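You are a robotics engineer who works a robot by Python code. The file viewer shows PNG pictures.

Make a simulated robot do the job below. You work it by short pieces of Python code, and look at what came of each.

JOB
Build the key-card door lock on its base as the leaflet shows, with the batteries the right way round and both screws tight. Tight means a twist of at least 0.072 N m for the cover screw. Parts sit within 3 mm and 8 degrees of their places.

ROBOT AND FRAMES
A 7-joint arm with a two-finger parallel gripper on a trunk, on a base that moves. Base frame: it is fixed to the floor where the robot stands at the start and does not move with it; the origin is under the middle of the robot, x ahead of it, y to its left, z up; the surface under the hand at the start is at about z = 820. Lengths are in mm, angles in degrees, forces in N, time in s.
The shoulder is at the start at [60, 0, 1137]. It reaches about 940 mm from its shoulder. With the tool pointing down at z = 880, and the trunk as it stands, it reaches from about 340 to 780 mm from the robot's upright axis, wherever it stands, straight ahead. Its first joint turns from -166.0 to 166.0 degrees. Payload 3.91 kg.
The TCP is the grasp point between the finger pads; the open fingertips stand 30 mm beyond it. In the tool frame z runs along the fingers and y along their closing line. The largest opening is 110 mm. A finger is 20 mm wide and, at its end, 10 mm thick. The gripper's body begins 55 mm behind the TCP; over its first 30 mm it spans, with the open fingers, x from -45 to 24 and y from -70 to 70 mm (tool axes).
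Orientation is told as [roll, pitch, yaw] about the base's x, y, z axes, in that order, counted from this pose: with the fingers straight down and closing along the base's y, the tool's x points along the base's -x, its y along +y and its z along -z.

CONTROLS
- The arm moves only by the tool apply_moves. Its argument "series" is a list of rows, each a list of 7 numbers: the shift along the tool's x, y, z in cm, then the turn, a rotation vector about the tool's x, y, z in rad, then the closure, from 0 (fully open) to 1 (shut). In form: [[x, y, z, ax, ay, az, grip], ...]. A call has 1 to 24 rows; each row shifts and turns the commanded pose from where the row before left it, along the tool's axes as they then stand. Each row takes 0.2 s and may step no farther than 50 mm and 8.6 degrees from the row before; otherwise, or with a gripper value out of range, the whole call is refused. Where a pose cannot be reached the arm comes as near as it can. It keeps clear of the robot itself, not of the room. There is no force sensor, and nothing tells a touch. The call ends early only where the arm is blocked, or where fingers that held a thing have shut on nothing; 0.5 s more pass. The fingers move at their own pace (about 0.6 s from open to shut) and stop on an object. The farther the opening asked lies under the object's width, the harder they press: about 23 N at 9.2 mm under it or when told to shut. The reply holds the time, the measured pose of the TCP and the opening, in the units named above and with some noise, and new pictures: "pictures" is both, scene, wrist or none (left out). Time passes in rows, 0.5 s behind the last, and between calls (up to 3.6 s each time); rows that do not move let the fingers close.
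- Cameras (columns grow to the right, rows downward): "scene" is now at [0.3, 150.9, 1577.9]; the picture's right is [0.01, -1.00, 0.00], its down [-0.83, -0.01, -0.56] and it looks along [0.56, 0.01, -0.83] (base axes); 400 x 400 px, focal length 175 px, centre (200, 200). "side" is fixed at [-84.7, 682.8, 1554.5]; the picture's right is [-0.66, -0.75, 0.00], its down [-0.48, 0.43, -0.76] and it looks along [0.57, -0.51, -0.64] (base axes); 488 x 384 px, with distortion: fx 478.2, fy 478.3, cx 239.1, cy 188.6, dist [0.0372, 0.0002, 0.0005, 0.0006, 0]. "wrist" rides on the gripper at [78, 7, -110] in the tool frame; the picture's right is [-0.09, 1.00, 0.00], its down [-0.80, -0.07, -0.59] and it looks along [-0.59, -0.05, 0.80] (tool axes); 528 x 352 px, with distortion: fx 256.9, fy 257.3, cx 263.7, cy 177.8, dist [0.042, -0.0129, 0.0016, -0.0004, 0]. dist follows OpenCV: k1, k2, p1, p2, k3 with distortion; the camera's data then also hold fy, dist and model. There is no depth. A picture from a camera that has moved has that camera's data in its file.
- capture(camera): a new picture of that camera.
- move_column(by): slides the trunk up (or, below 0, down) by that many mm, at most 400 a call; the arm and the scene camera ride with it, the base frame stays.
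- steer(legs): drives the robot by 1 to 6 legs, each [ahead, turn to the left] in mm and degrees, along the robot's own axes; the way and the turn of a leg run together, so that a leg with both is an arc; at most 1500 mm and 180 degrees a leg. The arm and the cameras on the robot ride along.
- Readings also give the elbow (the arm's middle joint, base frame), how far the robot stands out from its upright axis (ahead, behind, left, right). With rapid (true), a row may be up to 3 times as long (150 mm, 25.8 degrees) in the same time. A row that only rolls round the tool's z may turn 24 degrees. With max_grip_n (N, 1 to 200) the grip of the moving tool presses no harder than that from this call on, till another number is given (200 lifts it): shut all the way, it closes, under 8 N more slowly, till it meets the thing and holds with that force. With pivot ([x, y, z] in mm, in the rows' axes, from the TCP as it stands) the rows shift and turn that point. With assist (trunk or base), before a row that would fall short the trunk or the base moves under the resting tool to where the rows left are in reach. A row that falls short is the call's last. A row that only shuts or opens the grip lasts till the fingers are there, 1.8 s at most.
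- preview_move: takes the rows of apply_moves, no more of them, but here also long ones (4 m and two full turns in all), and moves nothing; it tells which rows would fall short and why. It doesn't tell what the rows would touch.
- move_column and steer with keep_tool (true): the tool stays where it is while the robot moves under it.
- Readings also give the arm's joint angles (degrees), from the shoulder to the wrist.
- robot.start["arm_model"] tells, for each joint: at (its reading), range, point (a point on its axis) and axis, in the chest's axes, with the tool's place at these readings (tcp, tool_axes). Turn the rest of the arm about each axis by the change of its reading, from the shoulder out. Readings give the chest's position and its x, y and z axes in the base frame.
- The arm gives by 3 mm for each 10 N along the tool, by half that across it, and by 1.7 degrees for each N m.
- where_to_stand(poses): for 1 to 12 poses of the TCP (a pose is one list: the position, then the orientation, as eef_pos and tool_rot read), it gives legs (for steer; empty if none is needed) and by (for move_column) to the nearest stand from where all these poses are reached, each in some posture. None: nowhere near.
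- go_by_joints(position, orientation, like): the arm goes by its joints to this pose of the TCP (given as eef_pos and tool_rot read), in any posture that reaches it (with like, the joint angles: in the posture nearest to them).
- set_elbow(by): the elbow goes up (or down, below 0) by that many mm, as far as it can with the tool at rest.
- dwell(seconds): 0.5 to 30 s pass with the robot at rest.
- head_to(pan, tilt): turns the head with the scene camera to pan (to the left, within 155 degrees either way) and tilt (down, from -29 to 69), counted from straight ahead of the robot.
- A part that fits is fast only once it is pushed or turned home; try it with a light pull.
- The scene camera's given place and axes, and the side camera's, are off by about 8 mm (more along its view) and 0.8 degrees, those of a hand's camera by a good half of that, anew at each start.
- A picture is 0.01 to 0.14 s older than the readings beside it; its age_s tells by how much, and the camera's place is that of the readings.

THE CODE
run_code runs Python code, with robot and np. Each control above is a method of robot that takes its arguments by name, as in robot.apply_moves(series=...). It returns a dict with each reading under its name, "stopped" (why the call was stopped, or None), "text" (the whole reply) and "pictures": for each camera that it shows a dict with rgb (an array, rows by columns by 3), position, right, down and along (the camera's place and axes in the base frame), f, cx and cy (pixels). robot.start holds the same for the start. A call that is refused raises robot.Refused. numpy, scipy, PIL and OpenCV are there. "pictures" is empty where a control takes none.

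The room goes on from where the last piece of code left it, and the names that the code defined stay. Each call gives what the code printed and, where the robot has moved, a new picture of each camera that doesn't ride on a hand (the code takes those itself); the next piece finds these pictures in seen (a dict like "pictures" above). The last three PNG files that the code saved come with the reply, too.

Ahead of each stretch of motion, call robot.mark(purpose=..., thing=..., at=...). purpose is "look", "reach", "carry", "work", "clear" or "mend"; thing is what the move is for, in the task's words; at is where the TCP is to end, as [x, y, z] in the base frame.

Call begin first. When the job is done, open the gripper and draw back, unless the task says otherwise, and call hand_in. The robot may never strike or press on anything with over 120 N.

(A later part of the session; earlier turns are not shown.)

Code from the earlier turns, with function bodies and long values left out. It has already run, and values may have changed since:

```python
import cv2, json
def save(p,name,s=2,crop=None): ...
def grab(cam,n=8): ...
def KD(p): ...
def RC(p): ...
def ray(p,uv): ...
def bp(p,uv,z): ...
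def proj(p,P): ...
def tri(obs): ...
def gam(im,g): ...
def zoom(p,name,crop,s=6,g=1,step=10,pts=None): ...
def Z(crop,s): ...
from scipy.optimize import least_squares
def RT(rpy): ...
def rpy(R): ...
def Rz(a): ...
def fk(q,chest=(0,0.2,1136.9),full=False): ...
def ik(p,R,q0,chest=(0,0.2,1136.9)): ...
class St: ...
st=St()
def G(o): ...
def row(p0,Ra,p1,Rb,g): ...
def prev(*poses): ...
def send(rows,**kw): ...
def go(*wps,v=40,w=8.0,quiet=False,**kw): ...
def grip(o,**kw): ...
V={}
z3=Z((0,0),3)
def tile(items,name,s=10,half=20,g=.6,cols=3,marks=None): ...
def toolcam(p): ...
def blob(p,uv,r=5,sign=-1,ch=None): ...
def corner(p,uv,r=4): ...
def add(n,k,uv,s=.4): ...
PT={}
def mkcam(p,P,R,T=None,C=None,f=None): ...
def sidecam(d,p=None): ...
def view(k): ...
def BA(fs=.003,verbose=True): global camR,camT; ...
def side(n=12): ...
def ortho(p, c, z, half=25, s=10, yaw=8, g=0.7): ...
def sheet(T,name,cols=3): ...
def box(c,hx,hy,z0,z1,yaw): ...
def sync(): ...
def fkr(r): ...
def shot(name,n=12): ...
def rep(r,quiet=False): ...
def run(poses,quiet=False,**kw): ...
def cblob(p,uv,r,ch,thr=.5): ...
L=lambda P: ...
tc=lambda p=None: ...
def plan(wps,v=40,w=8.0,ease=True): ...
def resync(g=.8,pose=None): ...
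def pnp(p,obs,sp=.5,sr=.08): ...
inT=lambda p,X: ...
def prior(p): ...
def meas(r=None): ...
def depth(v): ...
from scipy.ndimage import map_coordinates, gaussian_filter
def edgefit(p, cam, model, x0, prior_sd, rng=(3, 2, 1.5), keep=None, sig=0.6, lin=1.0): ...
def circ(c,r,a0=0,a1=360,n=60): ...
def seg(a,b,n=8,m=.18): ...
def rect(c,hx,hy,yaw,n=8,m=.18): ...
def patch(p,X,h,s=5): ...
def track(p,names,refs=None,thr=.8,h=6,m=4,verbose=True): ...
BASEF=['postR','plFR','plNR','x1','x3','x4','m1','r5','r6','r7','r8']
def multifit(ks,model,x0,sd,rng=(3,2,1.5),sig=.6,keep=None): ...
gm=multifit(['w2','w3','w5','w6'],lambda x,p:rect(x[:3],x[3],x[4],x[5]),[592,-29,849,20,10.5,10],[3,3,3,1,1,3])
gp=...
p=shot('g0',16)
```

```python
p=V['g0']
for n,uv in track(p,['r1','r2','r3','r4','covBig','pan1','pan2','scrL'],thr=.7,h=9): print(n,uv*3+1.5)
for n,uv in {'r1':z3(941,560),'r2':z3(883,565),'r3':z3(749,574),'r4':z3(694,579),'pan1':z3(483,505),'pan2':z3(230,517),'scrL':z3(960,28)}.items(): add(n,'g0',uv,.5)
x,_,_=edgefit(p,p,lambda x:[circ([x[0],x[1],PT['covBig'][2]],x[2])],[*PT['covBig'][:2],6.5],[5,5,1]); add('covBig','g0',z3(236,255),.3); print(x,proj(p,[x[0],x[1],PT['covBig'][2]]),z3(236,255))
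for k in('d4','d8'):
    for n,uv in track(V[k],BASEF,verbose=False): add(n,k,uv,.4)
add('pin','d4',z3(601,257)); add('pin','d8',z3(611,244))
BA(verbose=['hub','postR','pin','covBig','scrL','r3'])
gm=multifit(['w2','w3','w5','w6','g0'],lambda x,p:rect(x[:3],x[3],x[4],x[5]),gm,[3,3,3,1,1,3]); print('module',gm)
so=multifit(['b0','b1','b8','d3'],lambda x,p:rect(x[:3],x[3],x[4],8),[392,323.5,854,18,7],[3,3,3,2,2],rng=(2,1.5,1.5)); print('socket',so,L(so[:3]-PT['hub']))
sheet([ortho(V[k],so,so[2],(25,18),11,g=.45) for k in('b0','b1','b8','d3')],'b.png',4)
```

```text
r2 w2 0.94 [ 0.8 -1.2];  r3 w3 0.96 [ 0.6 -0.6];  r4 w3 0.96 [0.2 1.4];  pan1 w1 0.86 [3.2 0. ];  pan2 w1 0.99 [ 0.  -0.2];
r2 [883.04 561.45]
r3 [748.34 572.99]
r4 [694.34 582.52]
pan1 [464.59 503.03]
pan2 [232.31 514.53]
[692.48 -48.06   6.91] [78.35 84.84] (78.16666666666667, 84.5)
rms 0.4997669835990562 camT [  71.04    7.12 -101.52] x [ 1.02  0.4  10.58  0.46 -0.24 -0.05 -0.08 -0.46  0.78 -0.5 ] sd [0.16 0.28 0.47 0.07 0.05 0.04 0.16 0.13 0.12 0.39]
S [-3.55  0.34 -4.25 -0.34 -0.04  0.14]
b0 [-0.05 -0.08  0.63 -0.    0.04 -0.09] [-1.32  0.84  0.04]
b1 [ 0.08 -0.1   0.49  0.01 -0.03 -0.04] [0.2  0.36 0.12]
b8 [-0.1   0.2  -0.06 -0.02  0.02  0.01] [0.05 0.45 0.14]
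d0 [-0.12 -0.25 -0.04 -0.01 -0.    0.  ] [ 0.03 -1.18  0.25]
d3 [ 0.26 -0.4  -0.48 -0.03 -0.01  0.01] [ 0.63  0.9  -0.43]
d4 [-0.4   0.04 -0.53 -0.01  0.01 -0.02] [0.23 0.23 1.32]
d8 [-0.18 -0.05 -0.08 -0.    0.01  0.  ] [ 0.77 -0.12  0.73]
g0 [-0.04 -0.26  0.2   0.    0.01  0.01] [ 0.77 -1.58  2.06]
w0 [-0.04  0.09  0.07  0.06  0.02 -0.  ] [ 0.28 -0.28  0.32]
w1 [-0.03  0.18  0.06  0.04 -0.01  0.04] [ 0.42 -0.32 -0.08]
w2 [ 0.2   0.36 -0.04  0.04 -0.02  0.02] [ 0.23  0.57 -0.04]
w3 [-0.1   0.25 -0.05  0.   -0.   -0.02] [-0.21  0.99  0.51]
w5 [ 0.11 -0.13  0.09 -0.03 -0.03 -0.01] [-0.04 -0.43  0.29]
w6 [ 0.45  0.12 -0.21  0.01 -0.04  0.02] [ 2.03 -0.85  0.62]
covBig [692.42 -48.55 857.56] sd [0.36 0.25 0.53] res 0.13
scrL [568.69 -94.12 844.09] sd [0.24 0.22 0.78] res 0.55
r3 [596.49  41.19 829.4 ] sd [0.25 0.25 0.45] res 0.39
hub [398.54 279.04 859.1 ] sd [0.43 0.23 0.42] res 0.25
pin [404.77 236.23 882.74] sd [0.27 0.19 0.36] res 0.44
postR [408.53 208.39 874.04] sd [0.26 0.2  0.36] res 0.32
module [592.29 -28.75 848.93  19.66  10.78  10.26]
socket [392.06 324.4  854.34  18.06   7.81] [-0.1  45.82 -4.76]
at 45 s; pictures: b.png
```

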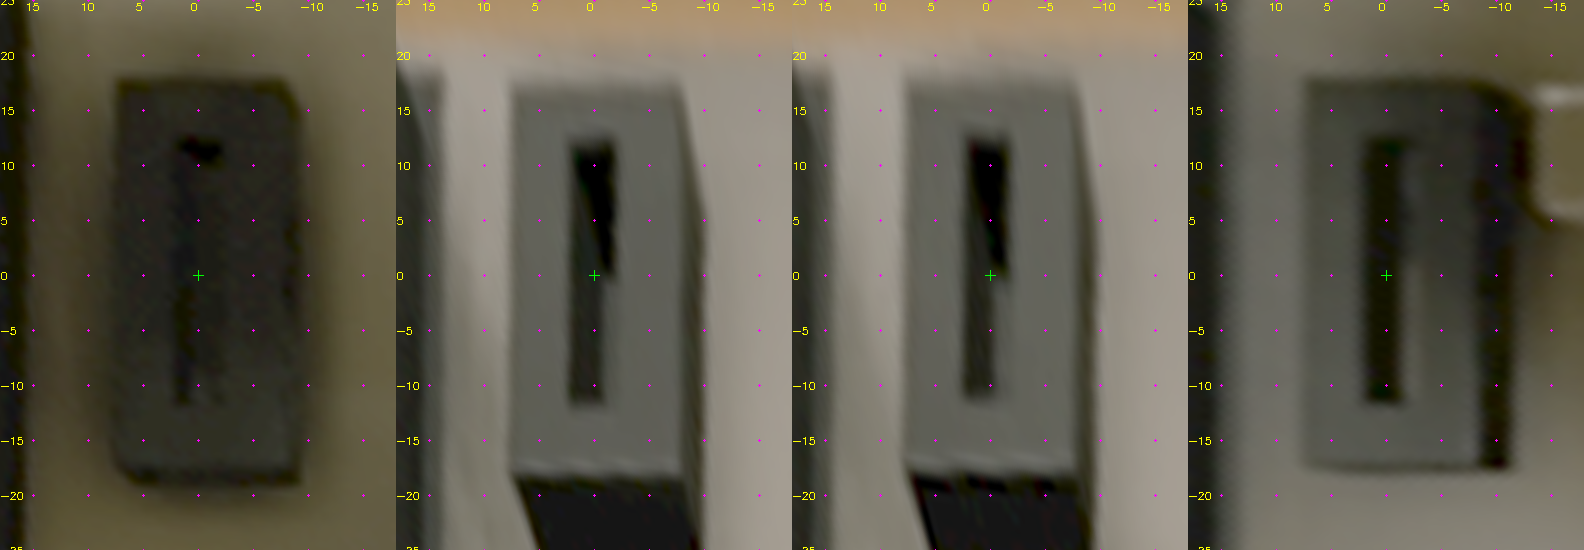

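```python
resync(.85,(V['g0']['P'],V['g0']['R']))
go(([gm[0],gm[1],867.6],[0,0,100.3],50),v=16)
grip(0); shot('g1')
robot.mark(purpose='carry',thing='green module',at=[392,324.5,887])
go(([gm[0],gm[1],895],None,None,20),([470,130,955],[0,0,99]),([396,312,955],[0,0,98]),([392.2,324.5,930],None,None,25),([392.2,324.5,902],None,None,18),v=40)
p=shot('g2',16); save(gam(p['rgb'],.6),'a.png',3); tile([(V[k],(260,140)) for k in('g1','g2')],'b.png',6,60,.6,2)
for k in('g1','g2'): print(edgefit(V[k],tc(),lambda x:rect(x[:3],10.78,19.66,x[3]),[0,0,18.7,0],[3,3,1,3])[::2],V[k]['P'])
pnp(p,track(p,BASEF),.7,.1); print(p['P'],rpy(p['R']))
```

```text
t 46.2 cmd [592.29 -28.75 867.6 ] [  0.    0.  100.3] | eef err [-1.09 -0.35 -1.2 ] fk err [ 0.5   0.02 -1.52] rot err [-0.18 -0.04 -0.32] | open 49.4 q [31.2, 59.0, 40.2, 98.0, -53.1, 44.0, -64.0] chest [1.0, 0.0, 1136.2]
t 47.2 cmd [592.29 -28.75 867.6 ] [  0.    0.  100.3] | eef err [-0.89 -0.25 -0.8 ] fk err [ 0.37 -0.23 -0.7 ] rot err [-0.21 -0.02 -0.36] | open 47.1 q [31.2, 58.9, 40.2, 98.0, -53.0, 44.1, -64.0] chest [0.9, 0.0, 1136.2]
t 51.2 cmd [392.2 324.5 902. ] [ 0.  0. 98.] | eef err [-0.1  1.8 -1.8] fk err [-0.06  1.92 -0.87] rot err [-0.11 -0.17  0.01] | open 47.1 q [-12.3, 49.4, 41.6, 112.9, -53.3, 39.2, -9.5] chest [-0.3, -0.0, 1137.7]
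(array([ 0.56,  0.09, 17.5 , -0.11]), np.float64(0.18297214988240046)) [592.21 -28.82 866.93]
(array([-1.1 , -0.21, 19.18, -0.8 ]), np.float64(0.08616684879014781)) [392.06 326.32 900.62]
  x3 d3 0.97 [-0.4  0. ];  m1 d3 0.96 [-0.8  0. ];
pnp [ 0.51  0.1  -0.12 -0.   -0.01 -0.01] res 0.31 P-cmd [ 0.37  1.92 -1.5 ]
[392.57 326.42 900.5 ] [-0.16  0.13 98.  ]
at 51 s; pictures: scene, side, a.png, b.png
```

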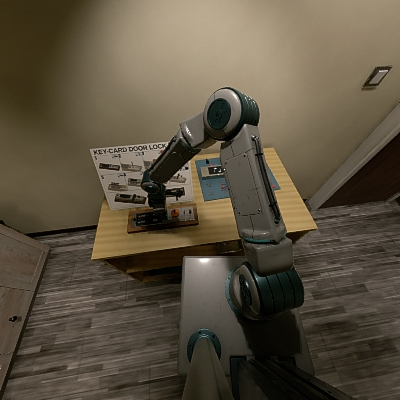

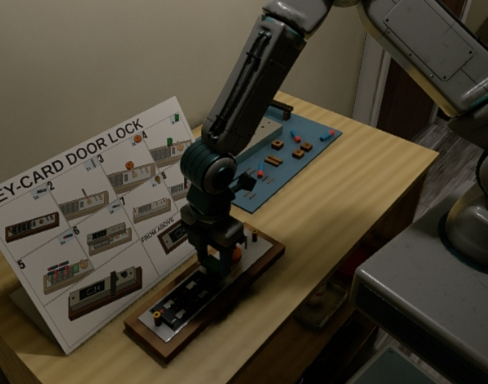

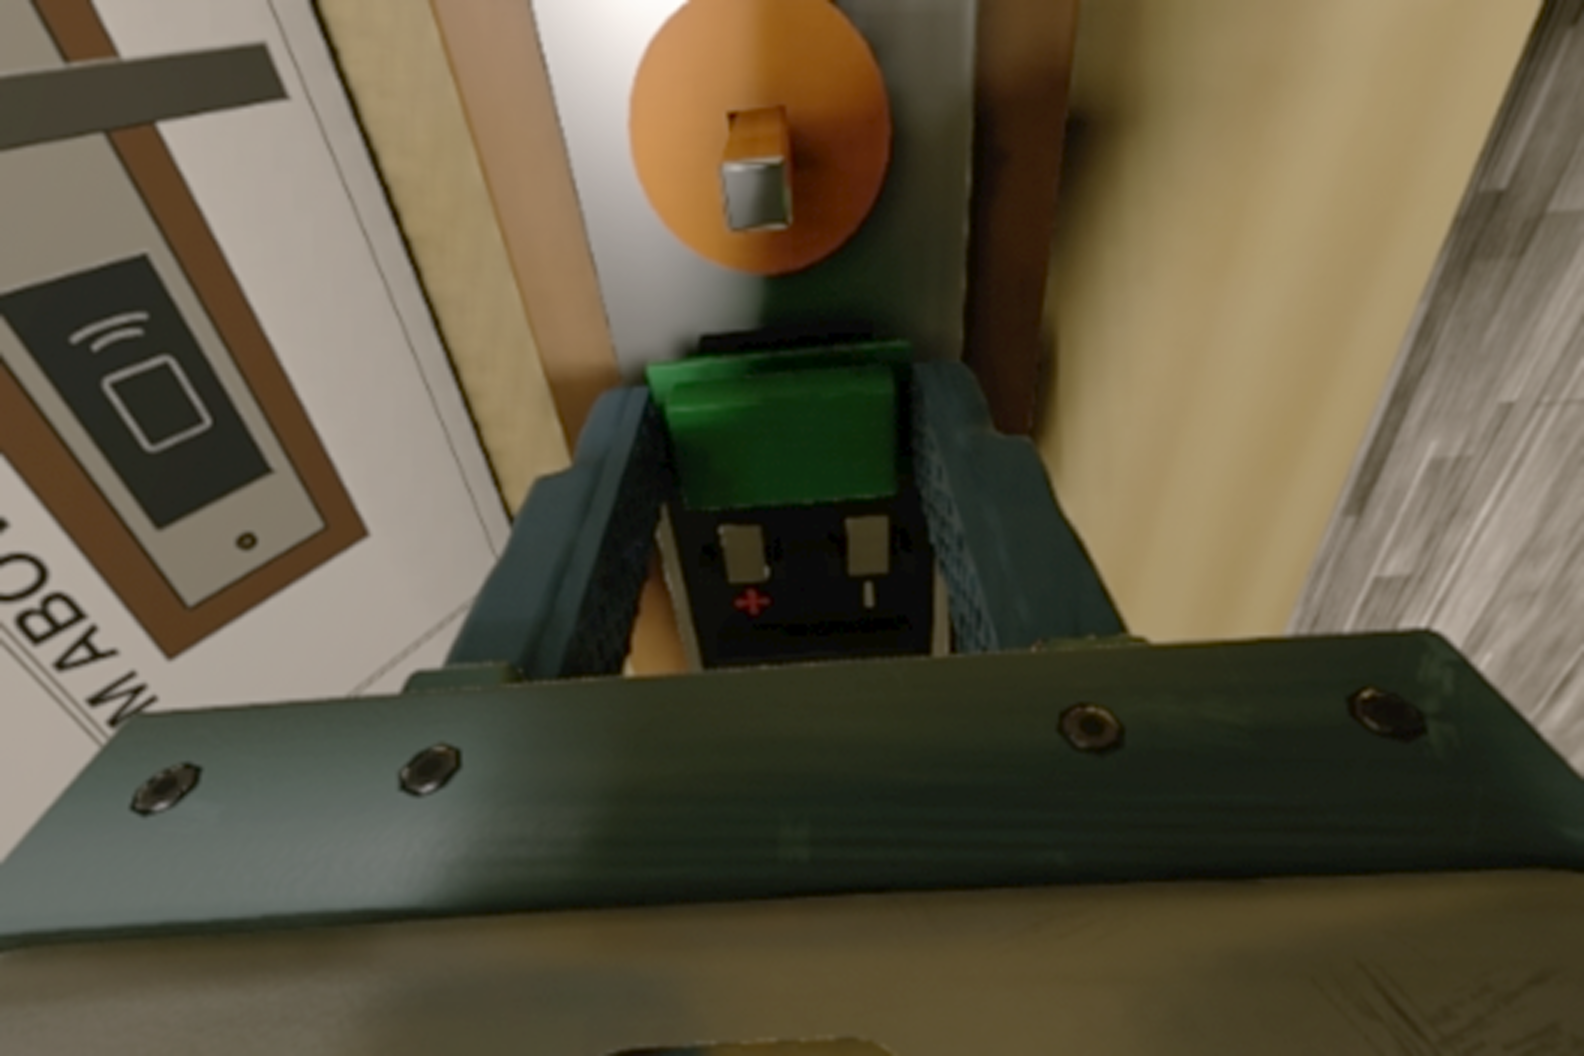

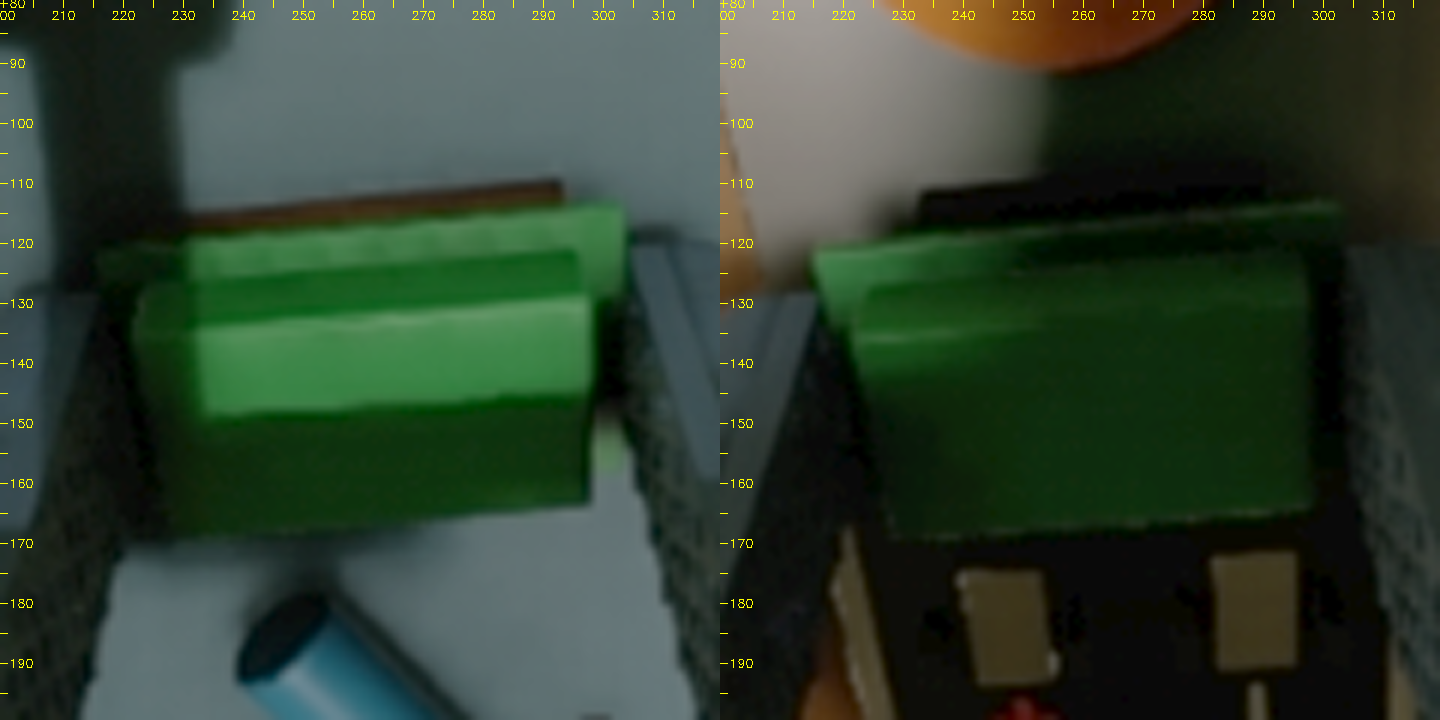

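```python
PT['spT2']=PT['spT']
def basepnp(p,extra=(),**kw):
    pnp(p,track(p,BASEF+['lf1'],verbose=False)+list(extra),**kw); print(p['P'],rpy(p['R']))
print(bp(p,z3(757,196),902.5),edgefit(p,p,lambda x:[circ([x[0],x[1],870.3],x[2],-30,220)],[398.5,279,20],[3,3,1])[0])
uv=proj(p,PT['lf1']); print(uv,blob(p,uv,7))
go((st.p+[-0.3,-2.1,-3.5],),v=4)
p=shot('g3'); pnp(p,track(p,BASEF)+[('lf1',blob(p,proj(p,PT['lf1']),7))],.7,.1); print(p['P'],rpy(p['R']))
print(edgefit(p,p,lambda x:[circ([x[0],x[1],870.3],x[2],-30,220)],[398.5,279,20],[3,3,1])[0])
```

```text
[398.08 278.71 902.5 ] [398.77 278.54  19.94]
[ 81.63 179.83] (np.float64(81.7788395904437), np.float64(179.97815699658702))
t 51.8 cmd [391.9 322.4 898.5] [ 0.  0. 98.] | eef err [ 0.9  2.3 -0.5] fk err [-0.    1.33 -1.16] rot err [-0.15 -0.18  0.07] | open 47.1 q [-12.4, 49.6, 41.1, 113.2, -53.8, 38.7, -9.3] chest [-0.3, -0.2, 1137.7]
  x3 d3 0.97 [-0.4  1.2];  m1 d3 0.96 [-0.8  0.6];
pnp [ 0.49 -0.5  -0.51 -0.    0.02 -0.05] res 0.31 P-cmd [ 1.03  1.35 -1.53]
[392.93 323.75 896.97] [-0.13  0.17 98.02]
[398.9  278.63  19.97]
at 52 s; pictures: scene, side
```

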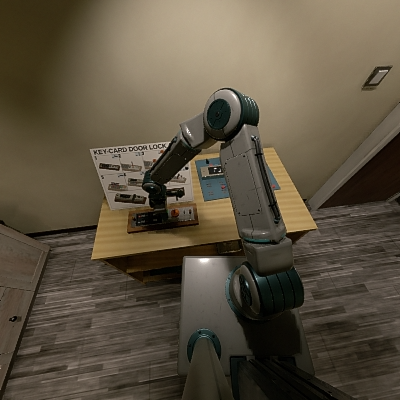

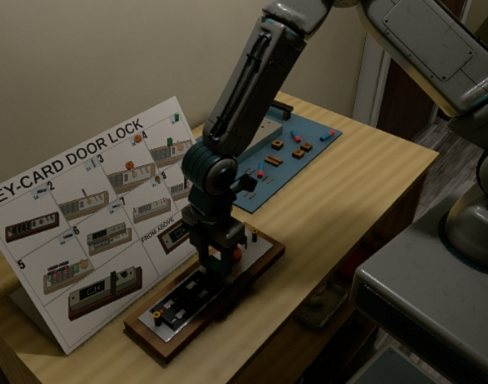

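```python
go((st.p+[-0.5,0.3,-2],),(st.p+[-0.5,0.3,-9],),v=3)
p=shot('g4'); pnp(p,track(p,BASEF)+[('lf1',blob(p,proj(p,PT['lf1']),7))],.7,.1); print(p['P'],rpy(p['R']))
tile([(V[k],(260,140)) for k in('g3','g4')],'b.png',6,60,.5,2)
zoom(side(),'a.png',(185,235,255,300),12,.45)
```

```text
t 52.9 cmd [391.4 322.7 889.5] [ 0.  0. 98.] | eef err [0.4 2.  0.7] fk err [0.29 1.54 0.62] rot err [-0.13 -0.27  0.03] | open 47.1 q [-13.2, 50.3, 40.1, 113.0, -54.5, 37.9, -8.6] chest [-0.6, -0.5, 1137.8]
  x1 d4 0.84 [-0.2  1. ];  x3 d3 0.96 [-0.2  0.6];  m1 d3 0.97 [-0.6  0.4];
pnp [ 0.21 -0.26 -0.47  0.    0.   -0.01] res 0.48 P-cmd [0.39 1.46 0.2 ]
[391.79 324.16 889.7 ] [-0.24  0.16 98.01]
at 53 s; pictures: scene, side, b.png, a.png
```

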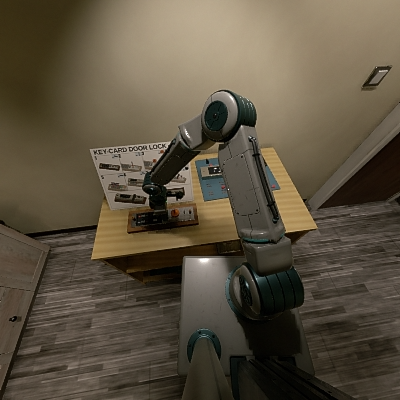

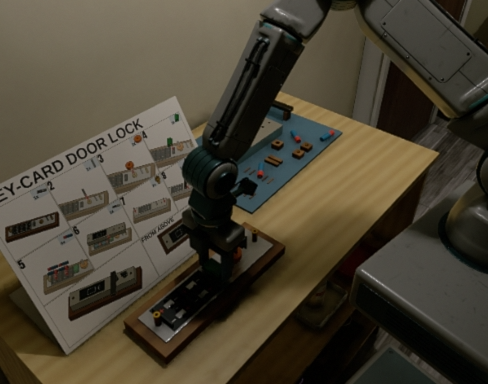

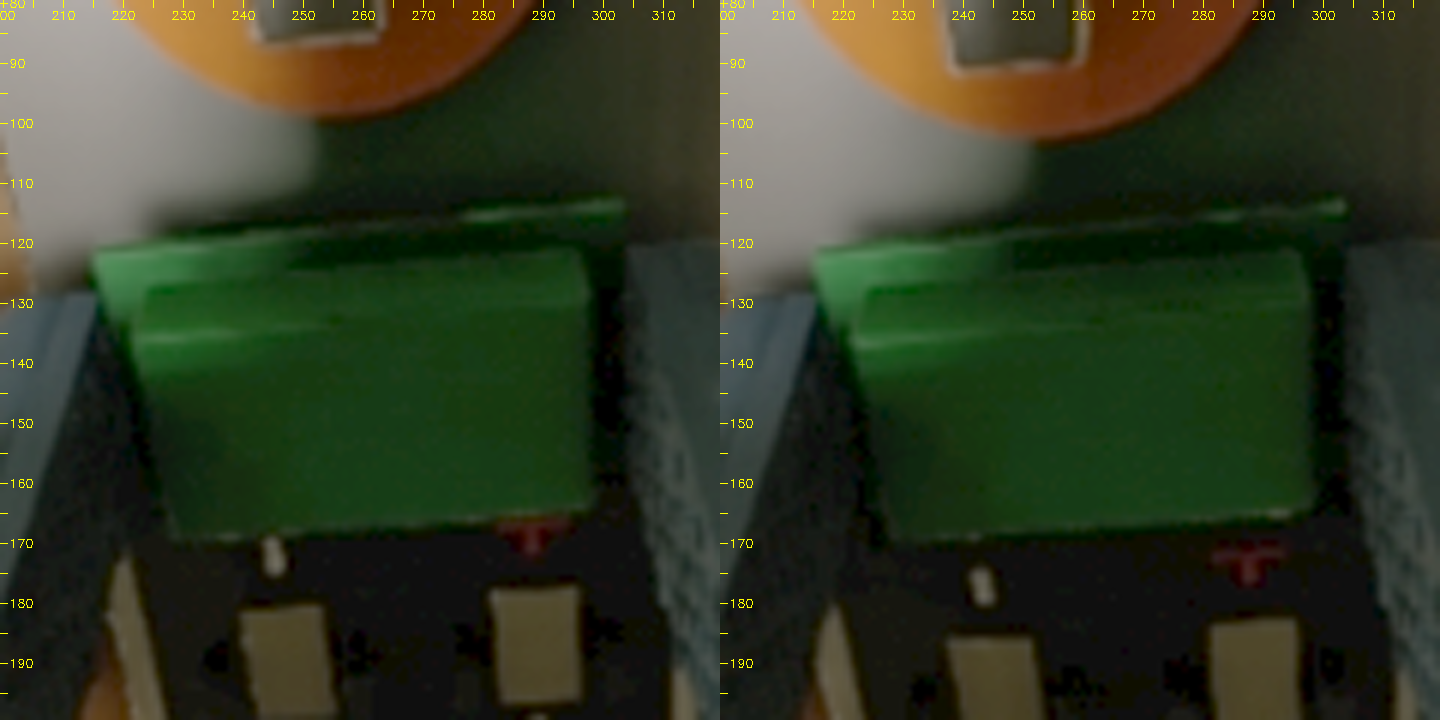

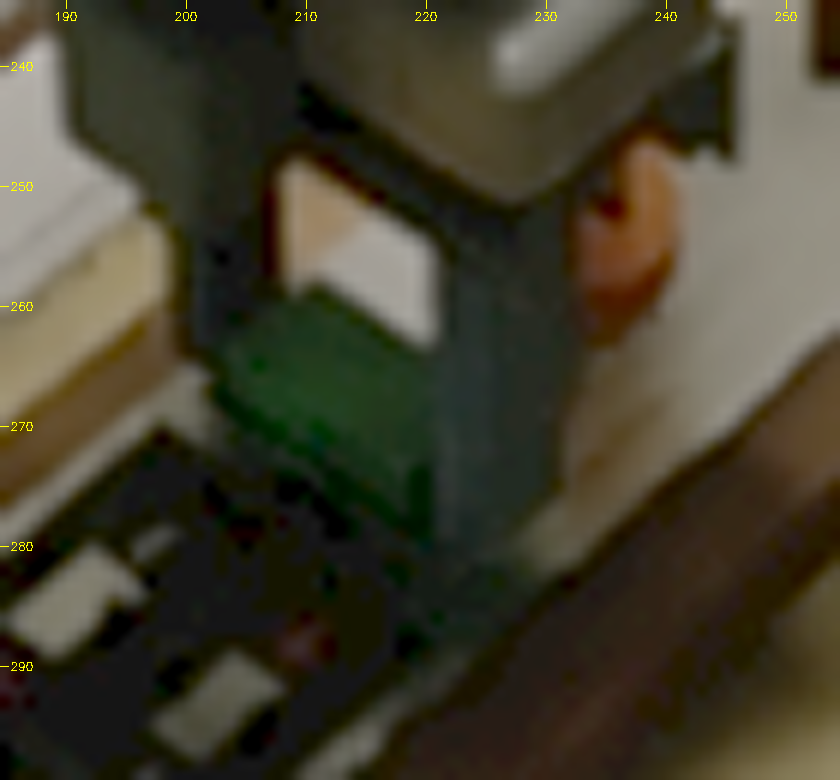

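```python
robot.mark(purpose='work',thing='green module',at=[392,324.5,882])
go((st.p+[0.2,0,-7],),v=3)
p=shot('g5'); pnp(p,track(p,BASEF)+[('lf1',blob(p,proj(p,PT['lf1']),7))],1,.15); print(p['P'],rpy(p['R']))
tile([(V[k],(260,140)) for k in('g4','g5')],'b.png',6,60,.5,2)
```

```text
t 53.7 cmd [391.6 322.7 882.5] [ 0.  0. 98.] | eef err [0.3 2.1 2.4] fk err [0.59 1.28 3.17] rot err [-0.09 -0.26  0.04] | open 47.1 q [-13.6, 50.8, 39.6, 112.9, -55.0, 37.4, -8.2] chest [0.2, -1.3, 1138.1]
  x1 d4 0.9 [0.4 0.4];  x3 d3 0.94 [0.4 0.2];  m1 d3 0.94 [0. 0.];
pnp [-0.34  0.03 -0.38  0.02  0.04 -0.04] res 0.38 P-cmd [0.24 1.63 2.46]
[391.84 324.33 884.96] [-0.21  0.1  98.  ]
at 54 s; pictures: scene, side, b.png
```

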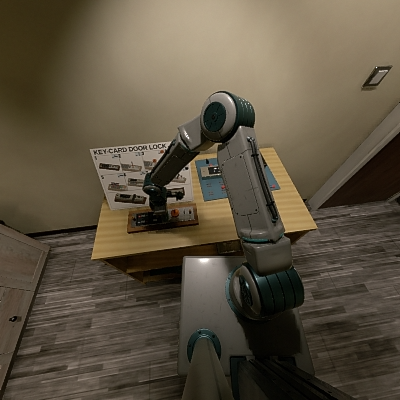

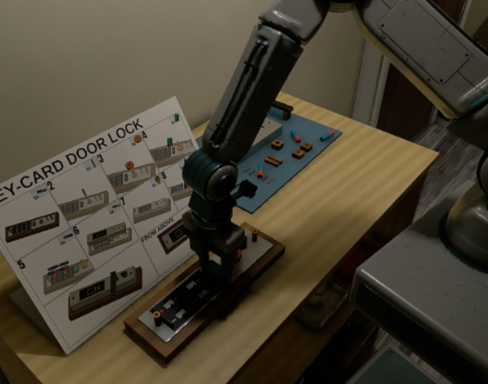

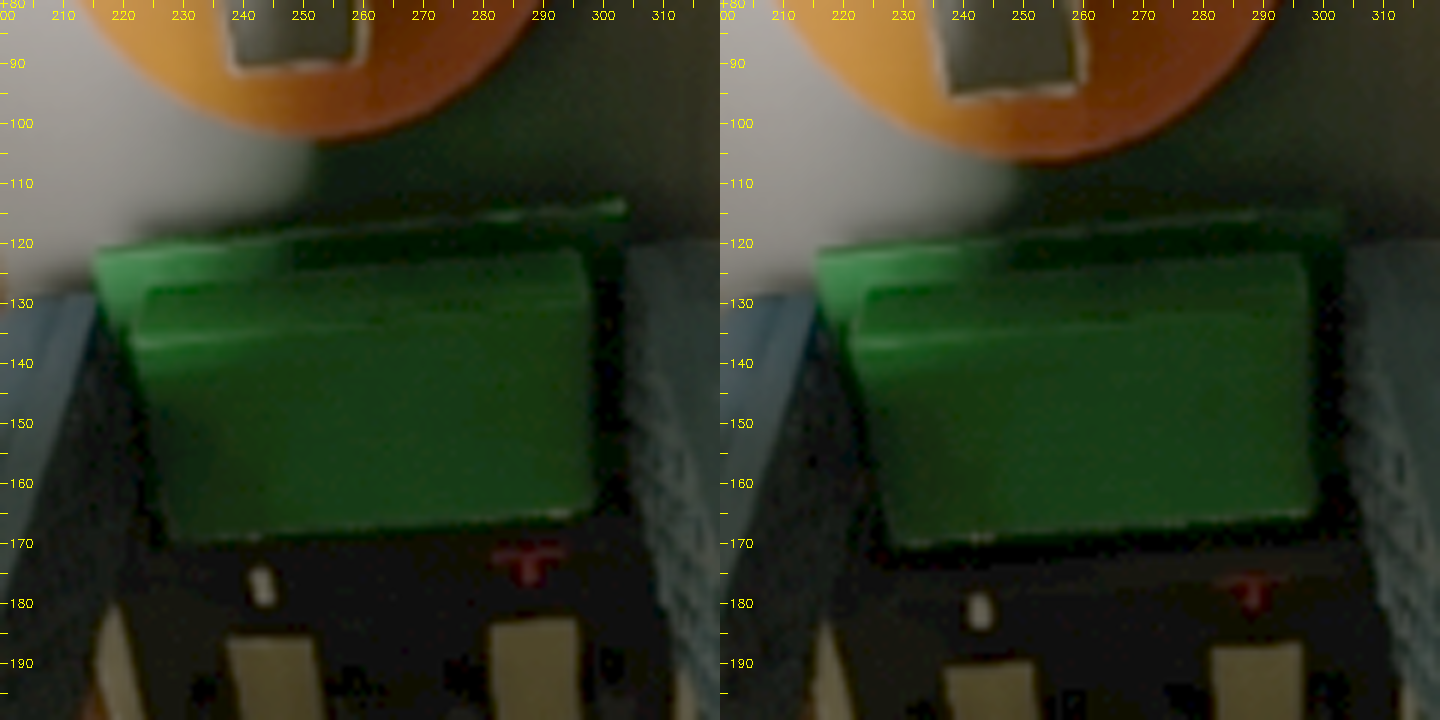

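```python
def shift(p,q,crop):
    a=cv2.cvtColor(gam(p['rgb'],.6),cv2.COLOR_RGB2GRAY).astype(np.float32); b=cv2.cvtColor(gam(q['rgb'],.6),cv2.COLOR_RGB2GRAY).astype(np.float32)
    T=a[crop[1]:crop[3],crop[0]:crop[2]]; m=10; x0=max(crop[0]-m,0);y0=max(crop[1]-m,0); c=cv2.matchTemplate(b[y0:crop[3]+m,x0:crop[2]+m],T,cv2.TM_CCOEFF_NORMED); i,j=np.unravel_index(c.argmax(),c.shape)
    W=np.float32([[1,0,x0+j],[0,1,y0+i]])
    try: _,W=cv2.findTransformECC(T,b,W,cv2.MOTION_TRANSLATION,(3,50,1e-5),None,1)
    except Exception: pass
    return W[:,2]-crop[:2]
go((st.p+[0,0,-2],),v=3)
p=shot('g6'); pnp(p,track(p,BASEF,verbose=False)+[('lf1',blob(p,proj(p,PT['lf1']),7))],1,.15); print(p['P'])
go((st.p+[0,0,8.2],),v=4)
p=shot('g7'); pnp(p,track(p,BASEF,verbose=False)+[('lf1',blob(p,proj(p,PT['lf1']),7))],1,.15); print(p['P'])
for k in('g4','g6','g7'): print(k,shift(V['g5'],V[k],(232,184,302,214)),shift(V['g5'],V[k],(230,60,270,100)),shift(V['g5'],V[k],(220,155,302,172)))
tile([(V[k],(260,140)) for k in('g6','g7')],'b.png',6,60,.5,2)
```

```text
t 54.1 cmd [391.6 322.7 880.5] [ 0.  0. 98.] | eef err [0.3 2.1 3.9] fk err [0.59 0.71 4.37] rot err [-0.09 -0.26  0.05] | open 47.1 q [-13.6, 50.9, 39.5, 112.9, -55.1, 37.3, -8.2] chest [-0.1, -1.5, 1138.1]
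pnp [-0.31  0.2  -0.07  0.06  0.04 -0.03] res 0.5 P-cmd [0.24 1.5  4.14]
[391.84 324.2  884.64]
t 55.1 cmd [391.6 322.7 888.7] [ 0.  0. 98.] | eef err [ 0.4  2.1 -4.3] fk err [ 1.07  2.81 -3.65] rot err [-0.14 -0.18  0.09] | open 47.1 q [-13.5, 50.7, 39.6, 113.0, -54.9, 37.4, -8.4] chest [0.9, 1.1, 1137.4]
pnp [-0.52 -0.65 -0.28  0.04  0.06 -0.05] res 0.49 P-cmd [ 0.32  1.6  -4.18]
[391.92 324.3  884.52]
g4 [-0.14 -4.4 ] [ 0.68 -3.8 ] [-0.39 -0.28]
g6 [0.01 0.31] [-0.19  0.88] [0.02 0.06]
g7 [-0.01  0.37] [0.04 0.62] [-0.12  0.05]
at 55 s; pictures: scene, side, b.png
```

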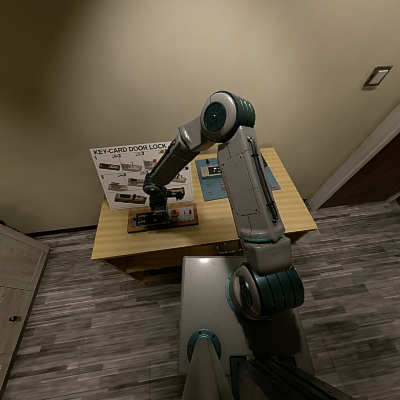

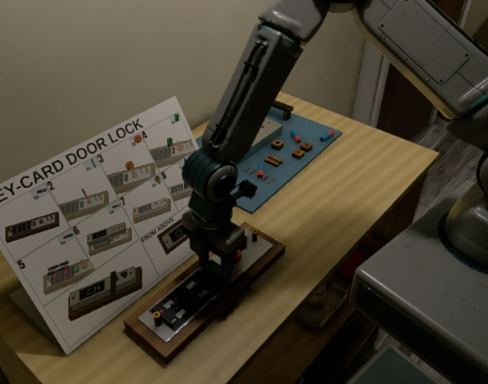

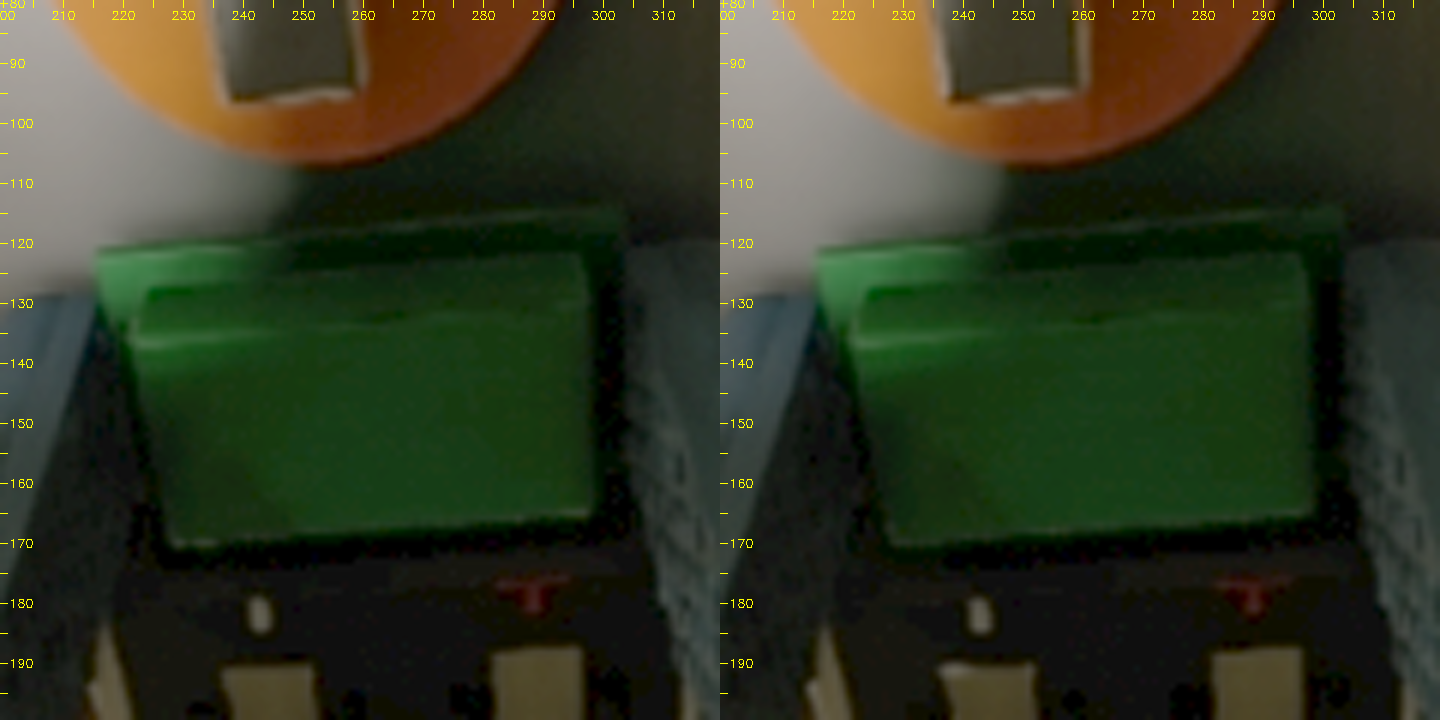

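```python
robot.mark(purpose='clear',thing='green module',at=[392,323,945])
q=st.p+[0,0,-2.5]
run([(q,st.R,1.),(q,st.R,G(58))],quiet=True); go(([392,323,945],),v=28)
p=shot('g8',20); save(gam(p['rgb'],.5),'a.png',3)
zoom(V['b8'],'b.png',(330,0,528,90),8,.5)
zoom(V['b3'],'c.png',(330,20,528,130),8,.5)
```

```text
t 57.0 cmd [392. 323. 945.] [ 0.  0. 98.] | eef err [ 0.2  1.9 -3.5] fk err [ 1.78  2.28 -2.49] rot err [-0.15 -0.18  0.  ] | open 57.9 q [-9.5, 44.9, 45.3, 113.3, -48.1, 42.8, -13.5] chest [0.9, 1.0, 1137.6]
at 57 s; pictures: scene, side, a.png, b.png, c.png
```

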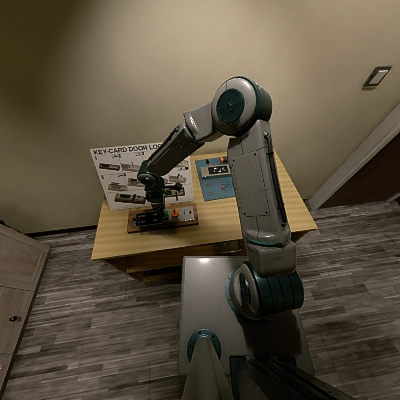

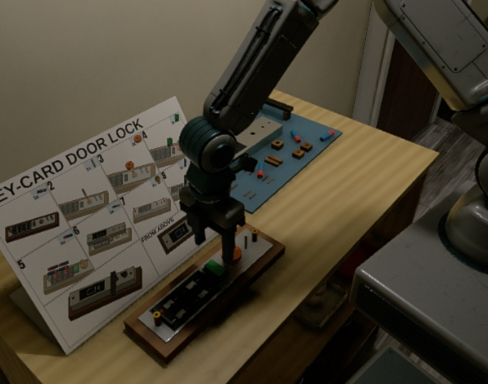

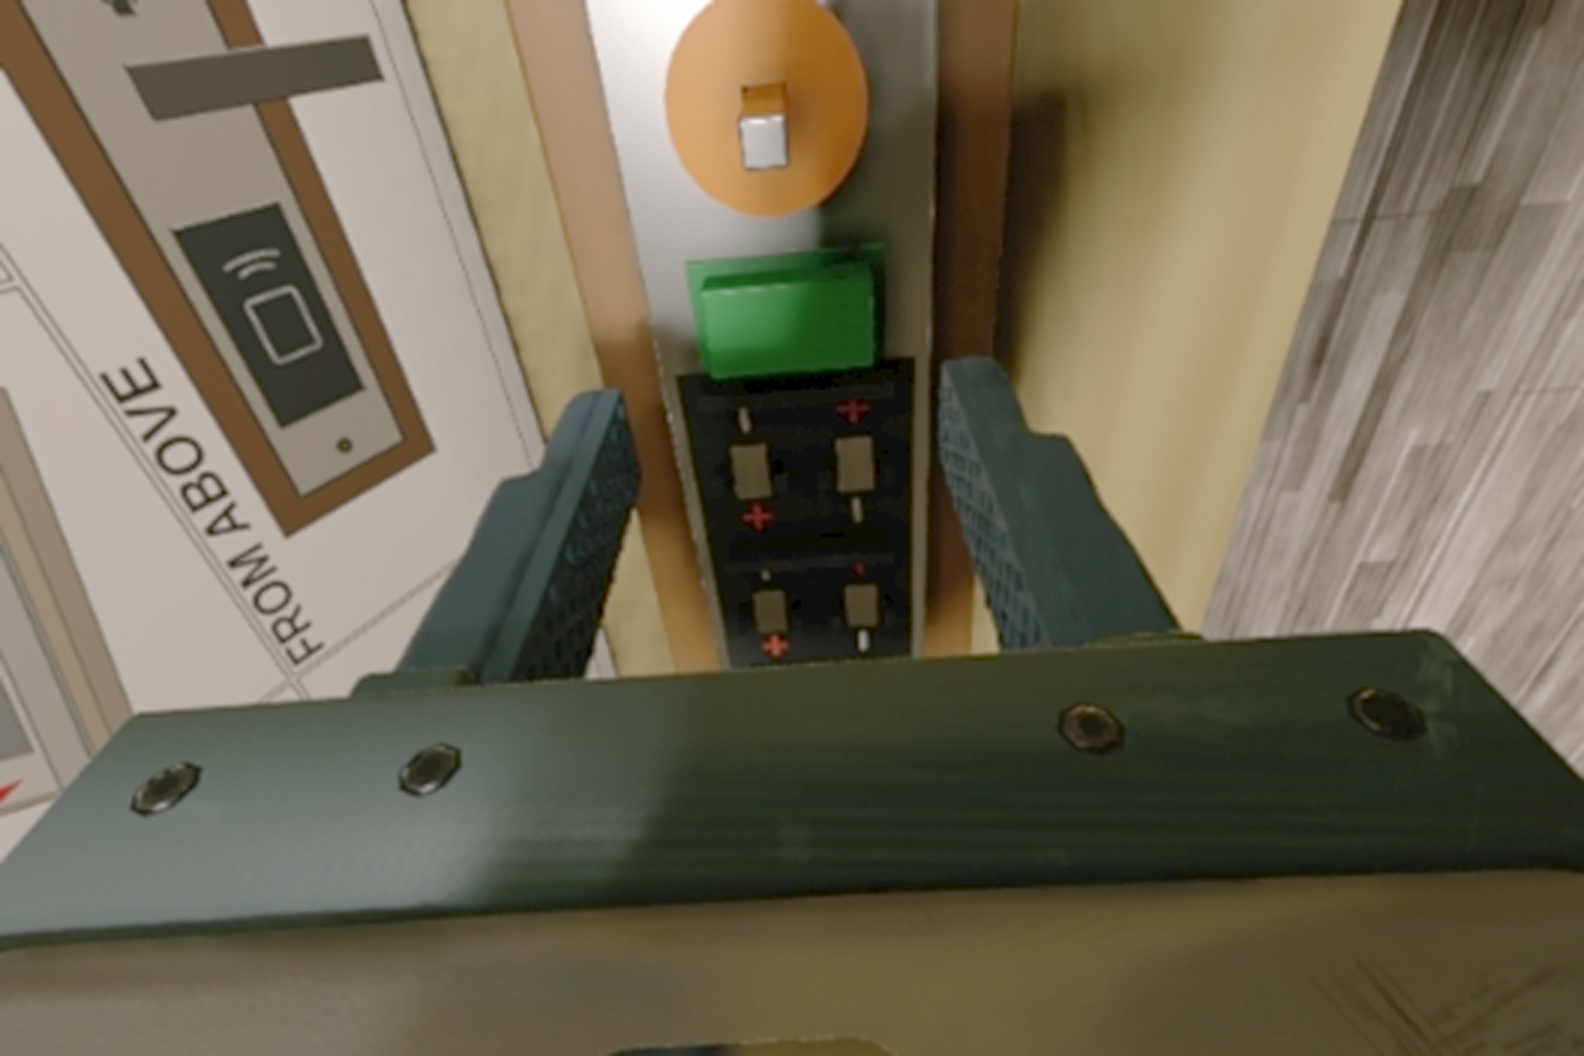

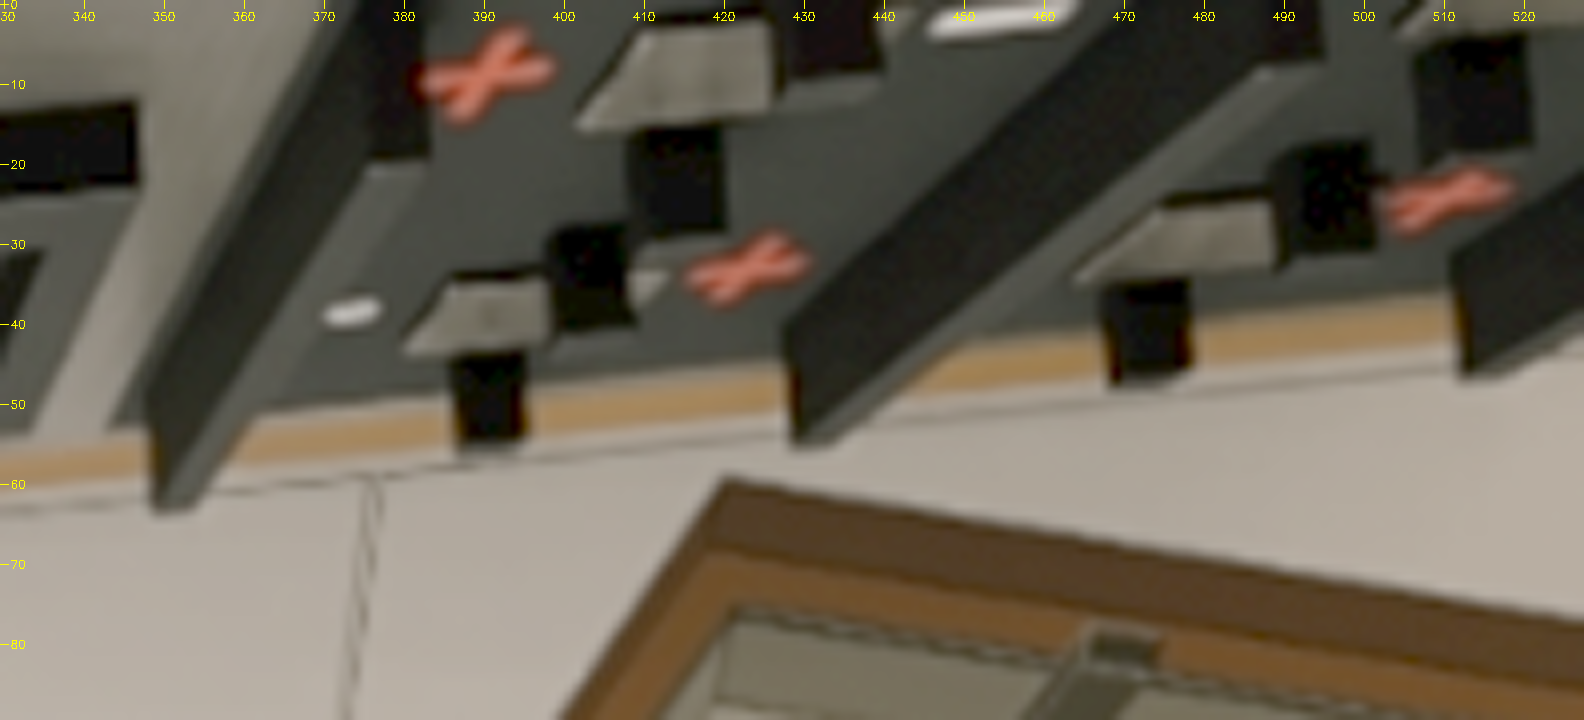

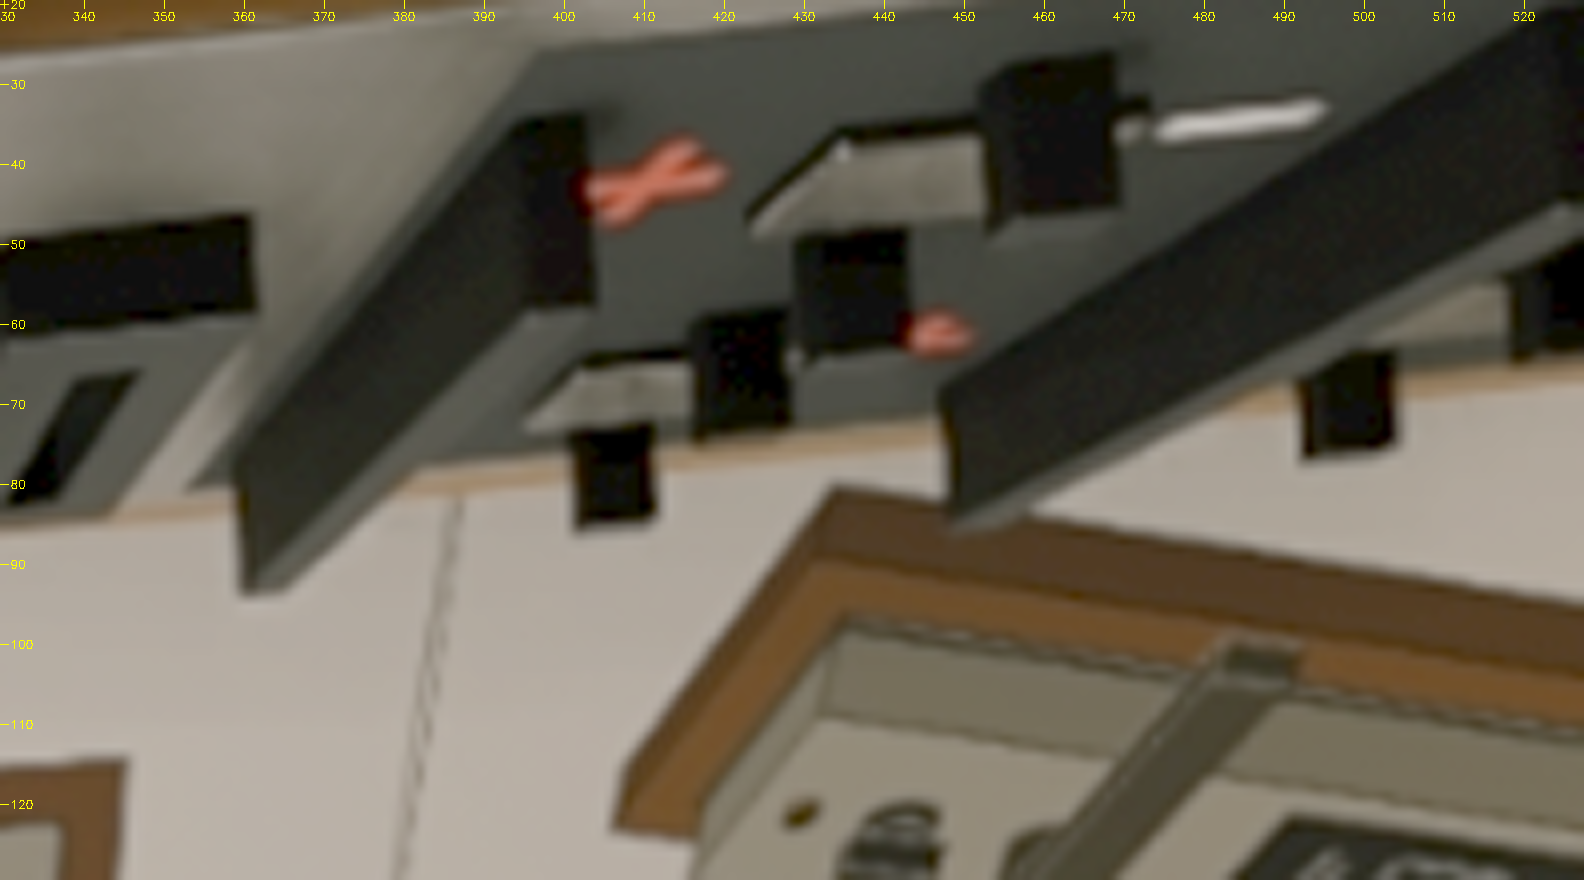

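```python
p=V['g8']; 
for n,uv in track(p,BASEF): add(n,'g8',uv,.4)
add('lf1','g8',blob(p,z3(345,444),6),.25); add('lf3','g8',z3(436,449),.5)
BA(verbose=['hub','x1','x3','x4','m1'])
O=np.array([*PT['hub'][:2],0]); LB=lambda P:(np.array(P)-O)@Rz(8); WB=lambda x,y,z:O+Rz(8)@[x,y,z]
for n in('x1','x3','x4','m1','pin','postR','plNR','plFR','plNL'): print(n,LB(PT[n]))
def onx(p,uv,x):
    d=ray(p,uv)[0]@Rz(8); o=LB(p['position']); return o+d*(x-o[0])/d[0]
for nm,(x,y) in {'NR':(-15.5,96),'FR':(15.5,96),'NL':(-15.5,152),'FL':(15.5,152)}.items():
    s_=multifit(['b0','d3','g8']+(['g2','g5'] if y<100 else ['d4']),lambda x,p:rect(x[:3],x[3],x[4],8),[*WB(x,y,849),5,9],[3,3,3,1,1],rng=(2,1.5,1.5)); print(nm,LB(s_[:3]),s_[3:])
q=V['b8']
print('clip',onx(q,(409,29.5),-8),onx(q,(420.5,28.7),-8),onx(q,(386.5,55.5),23),onx(q,(395.5,55),23),onx(q,(468.5,47.5),23),onx(q,(478.5,46.3),23))
f=LB(bp(q,(404,27.8),847.3)); print(f,onx(q,(404,40.7),f[0]))
for a,b in [((348,48.5),(348.7,63.7)),((427.7,40.5),(428.5,55.7)),((511,32),(512,47))]:
    f=LB(bp(q,a,847.3)); print('wall',f,onx(q,b,f[0]))
print(onx(q,(354,63),29),onx(q,(434,55),29))
sheet([ortho(V['w1'],[575,-215],833,45,5,0),ortho(V['w2'],[575,-215],833,45,5,0),ortho(V['d0'],[625,-160],833,45,5,0),ortho(V['w6'],[580,20],833,45,5,0),ortho(V['g0'],[735,65],833,45,5,0),ortho(V['w0'],[735,65],833,45,5,0)],'a.png')
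```

```text
x1 d4 0.98 [0.4 0.2];  x3 d3 0.97 [0.4 0.2];  x4 d3 0.98 [0.2 0.6];  m1 d3 0.96 [0.4 0. ];
rms 0.4969037820317385 camT [  71.07    7.12 -101.52] x [ 1.02  0.37 10.56  0.47 -0.25 -0.06 -0.09 -0.46  0.79 -0.51] sd [0.15 0.27 0.47 0.07 0.05 0.04 0.16 0.13 0.12 0.39]
S [-3.61  0.25 -4.64 -0.33 -0.04  0.12]
b0 [-0.03 -0.05  0.65  0.    0.04 -0.09] [-1.3   0.87  0.06]
b1 [ 0.08 -0.07  0.49  0.01 -0.03 -0.04] [0.2  0.39 0.12]
b8 [-0.11  0.23 -0.06 -0.02  0.02  0.01] [0.04 0.48 0.15]
d0 [-0.12 -0.26 -0.05 -0.02 -0.    0.  ] [ 0.02 -1.19  0.24]
d3 [ 0.31 -0.4  -0.48 -0.03 -0.01  0.01] [ 0.68  0.91 -0.44]
d4 [-0.36  0.06 -0.52 -0.    0.01 -0.02] [0.28 0.24 1.33]
d8 [-0.14 -0.04 -0.07  0.    0.01  0.  ] [ 0.81 -0.11  0.74]
g0 [-0.01 -0.25  0.21  0.    0.01  0.01] [ 0.79 -1.58  2.07]
g8 [-0.13 -0.12 -0.   -0.01  0.02 -0.01] [ 0.73  2.08 -2.93]
w0 [-0.06  0.09  0.06  0.06  0.03 -0.  ] [ 0.27 -0.28  0.3 ]
w1 [-0.04  0.17  0.05  0.04 -0.01  0.04] [ 0.41 -0.33 -0.09]
w2 [ 0.2   0.36 -0.04  0.04 -0.02  0.02] [ 0.23  0.57 -0.04]
w3 [-0.09  0.25 -0.04 -0.   -0.   -0.02] [-0.2   0.99  0.51]
w5 [ 0.11 -0.13  0.1  -0.03 -0.04 -0.01] [-0.03 -0.43  0.3 ]
w6 [ 0.46  0.13 -0.21  0.01 -0.04  0.02] [ 2.04 -0.84  0.62]
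hub [398.59 279.1  859.09] sd [0.41 0.23 0.42] res 0.25
x1 [372.61 355.04 847.7 ] sd [0.25 0.33 0.44] res 1.52
x3 [398.68 393.83 847.31] sd [0.3  0.4  0.41] res 0.25
x4 [391.   449.16 847.57] sd [0.31 0.56 0.47] res 0.29
m1 [367.88 389.71 847.09] sd [0.27 0.51 0.64] res 0.49
x1 [-15.16  78.82 847.7 ]
x3 [ 16.06 113.61 847.31]
x4 [ 16.15 169.47 847.57]
m1 [-15.02 113.81 847.09]
pin [  0.2  -43.28 882.73]
postR [  0.06 -71.38 874.02]
plNR [-36.8  -86.15 847.27]
plFR [ 36.   -86.84 848.2 ]
plNL [-35.54 206.56 846.48]
NR [-15.09  95.75 849.53] [4.9  8.87]
FR [ 15.87  95.39 849.76] [4.86 9.  ]
NL [-14.81 151.99 848.9 ] [4.88 9.27]
FL [ 16.28 151.91 848.86] [4.91 9.26]
clip [ -8.    91.95 856.63] [ -8.    98.47 856.91] [ 23.    91.98 857.  ] [ 23.    98.16 857.31] [ 23.   147.21 857.39] [ 23.   153.78 857.28]
[  7.07  96.94 847.3 ] [  7.07  96.43 855.59]
wall [ 26.93  66.74 847.3 ] [ 26.93  66.53 858.42]
wall [ 27.69 123.34 847.3 ] [ 27.69 123.22 858.25]
wall [ 28.11 179.97 847.3 ] [ 28.11 179.9  857.94]
[ 29.    71.03 857.43] [ 29.   127.81 857.61]
at 57 s; pictures: a.png
```

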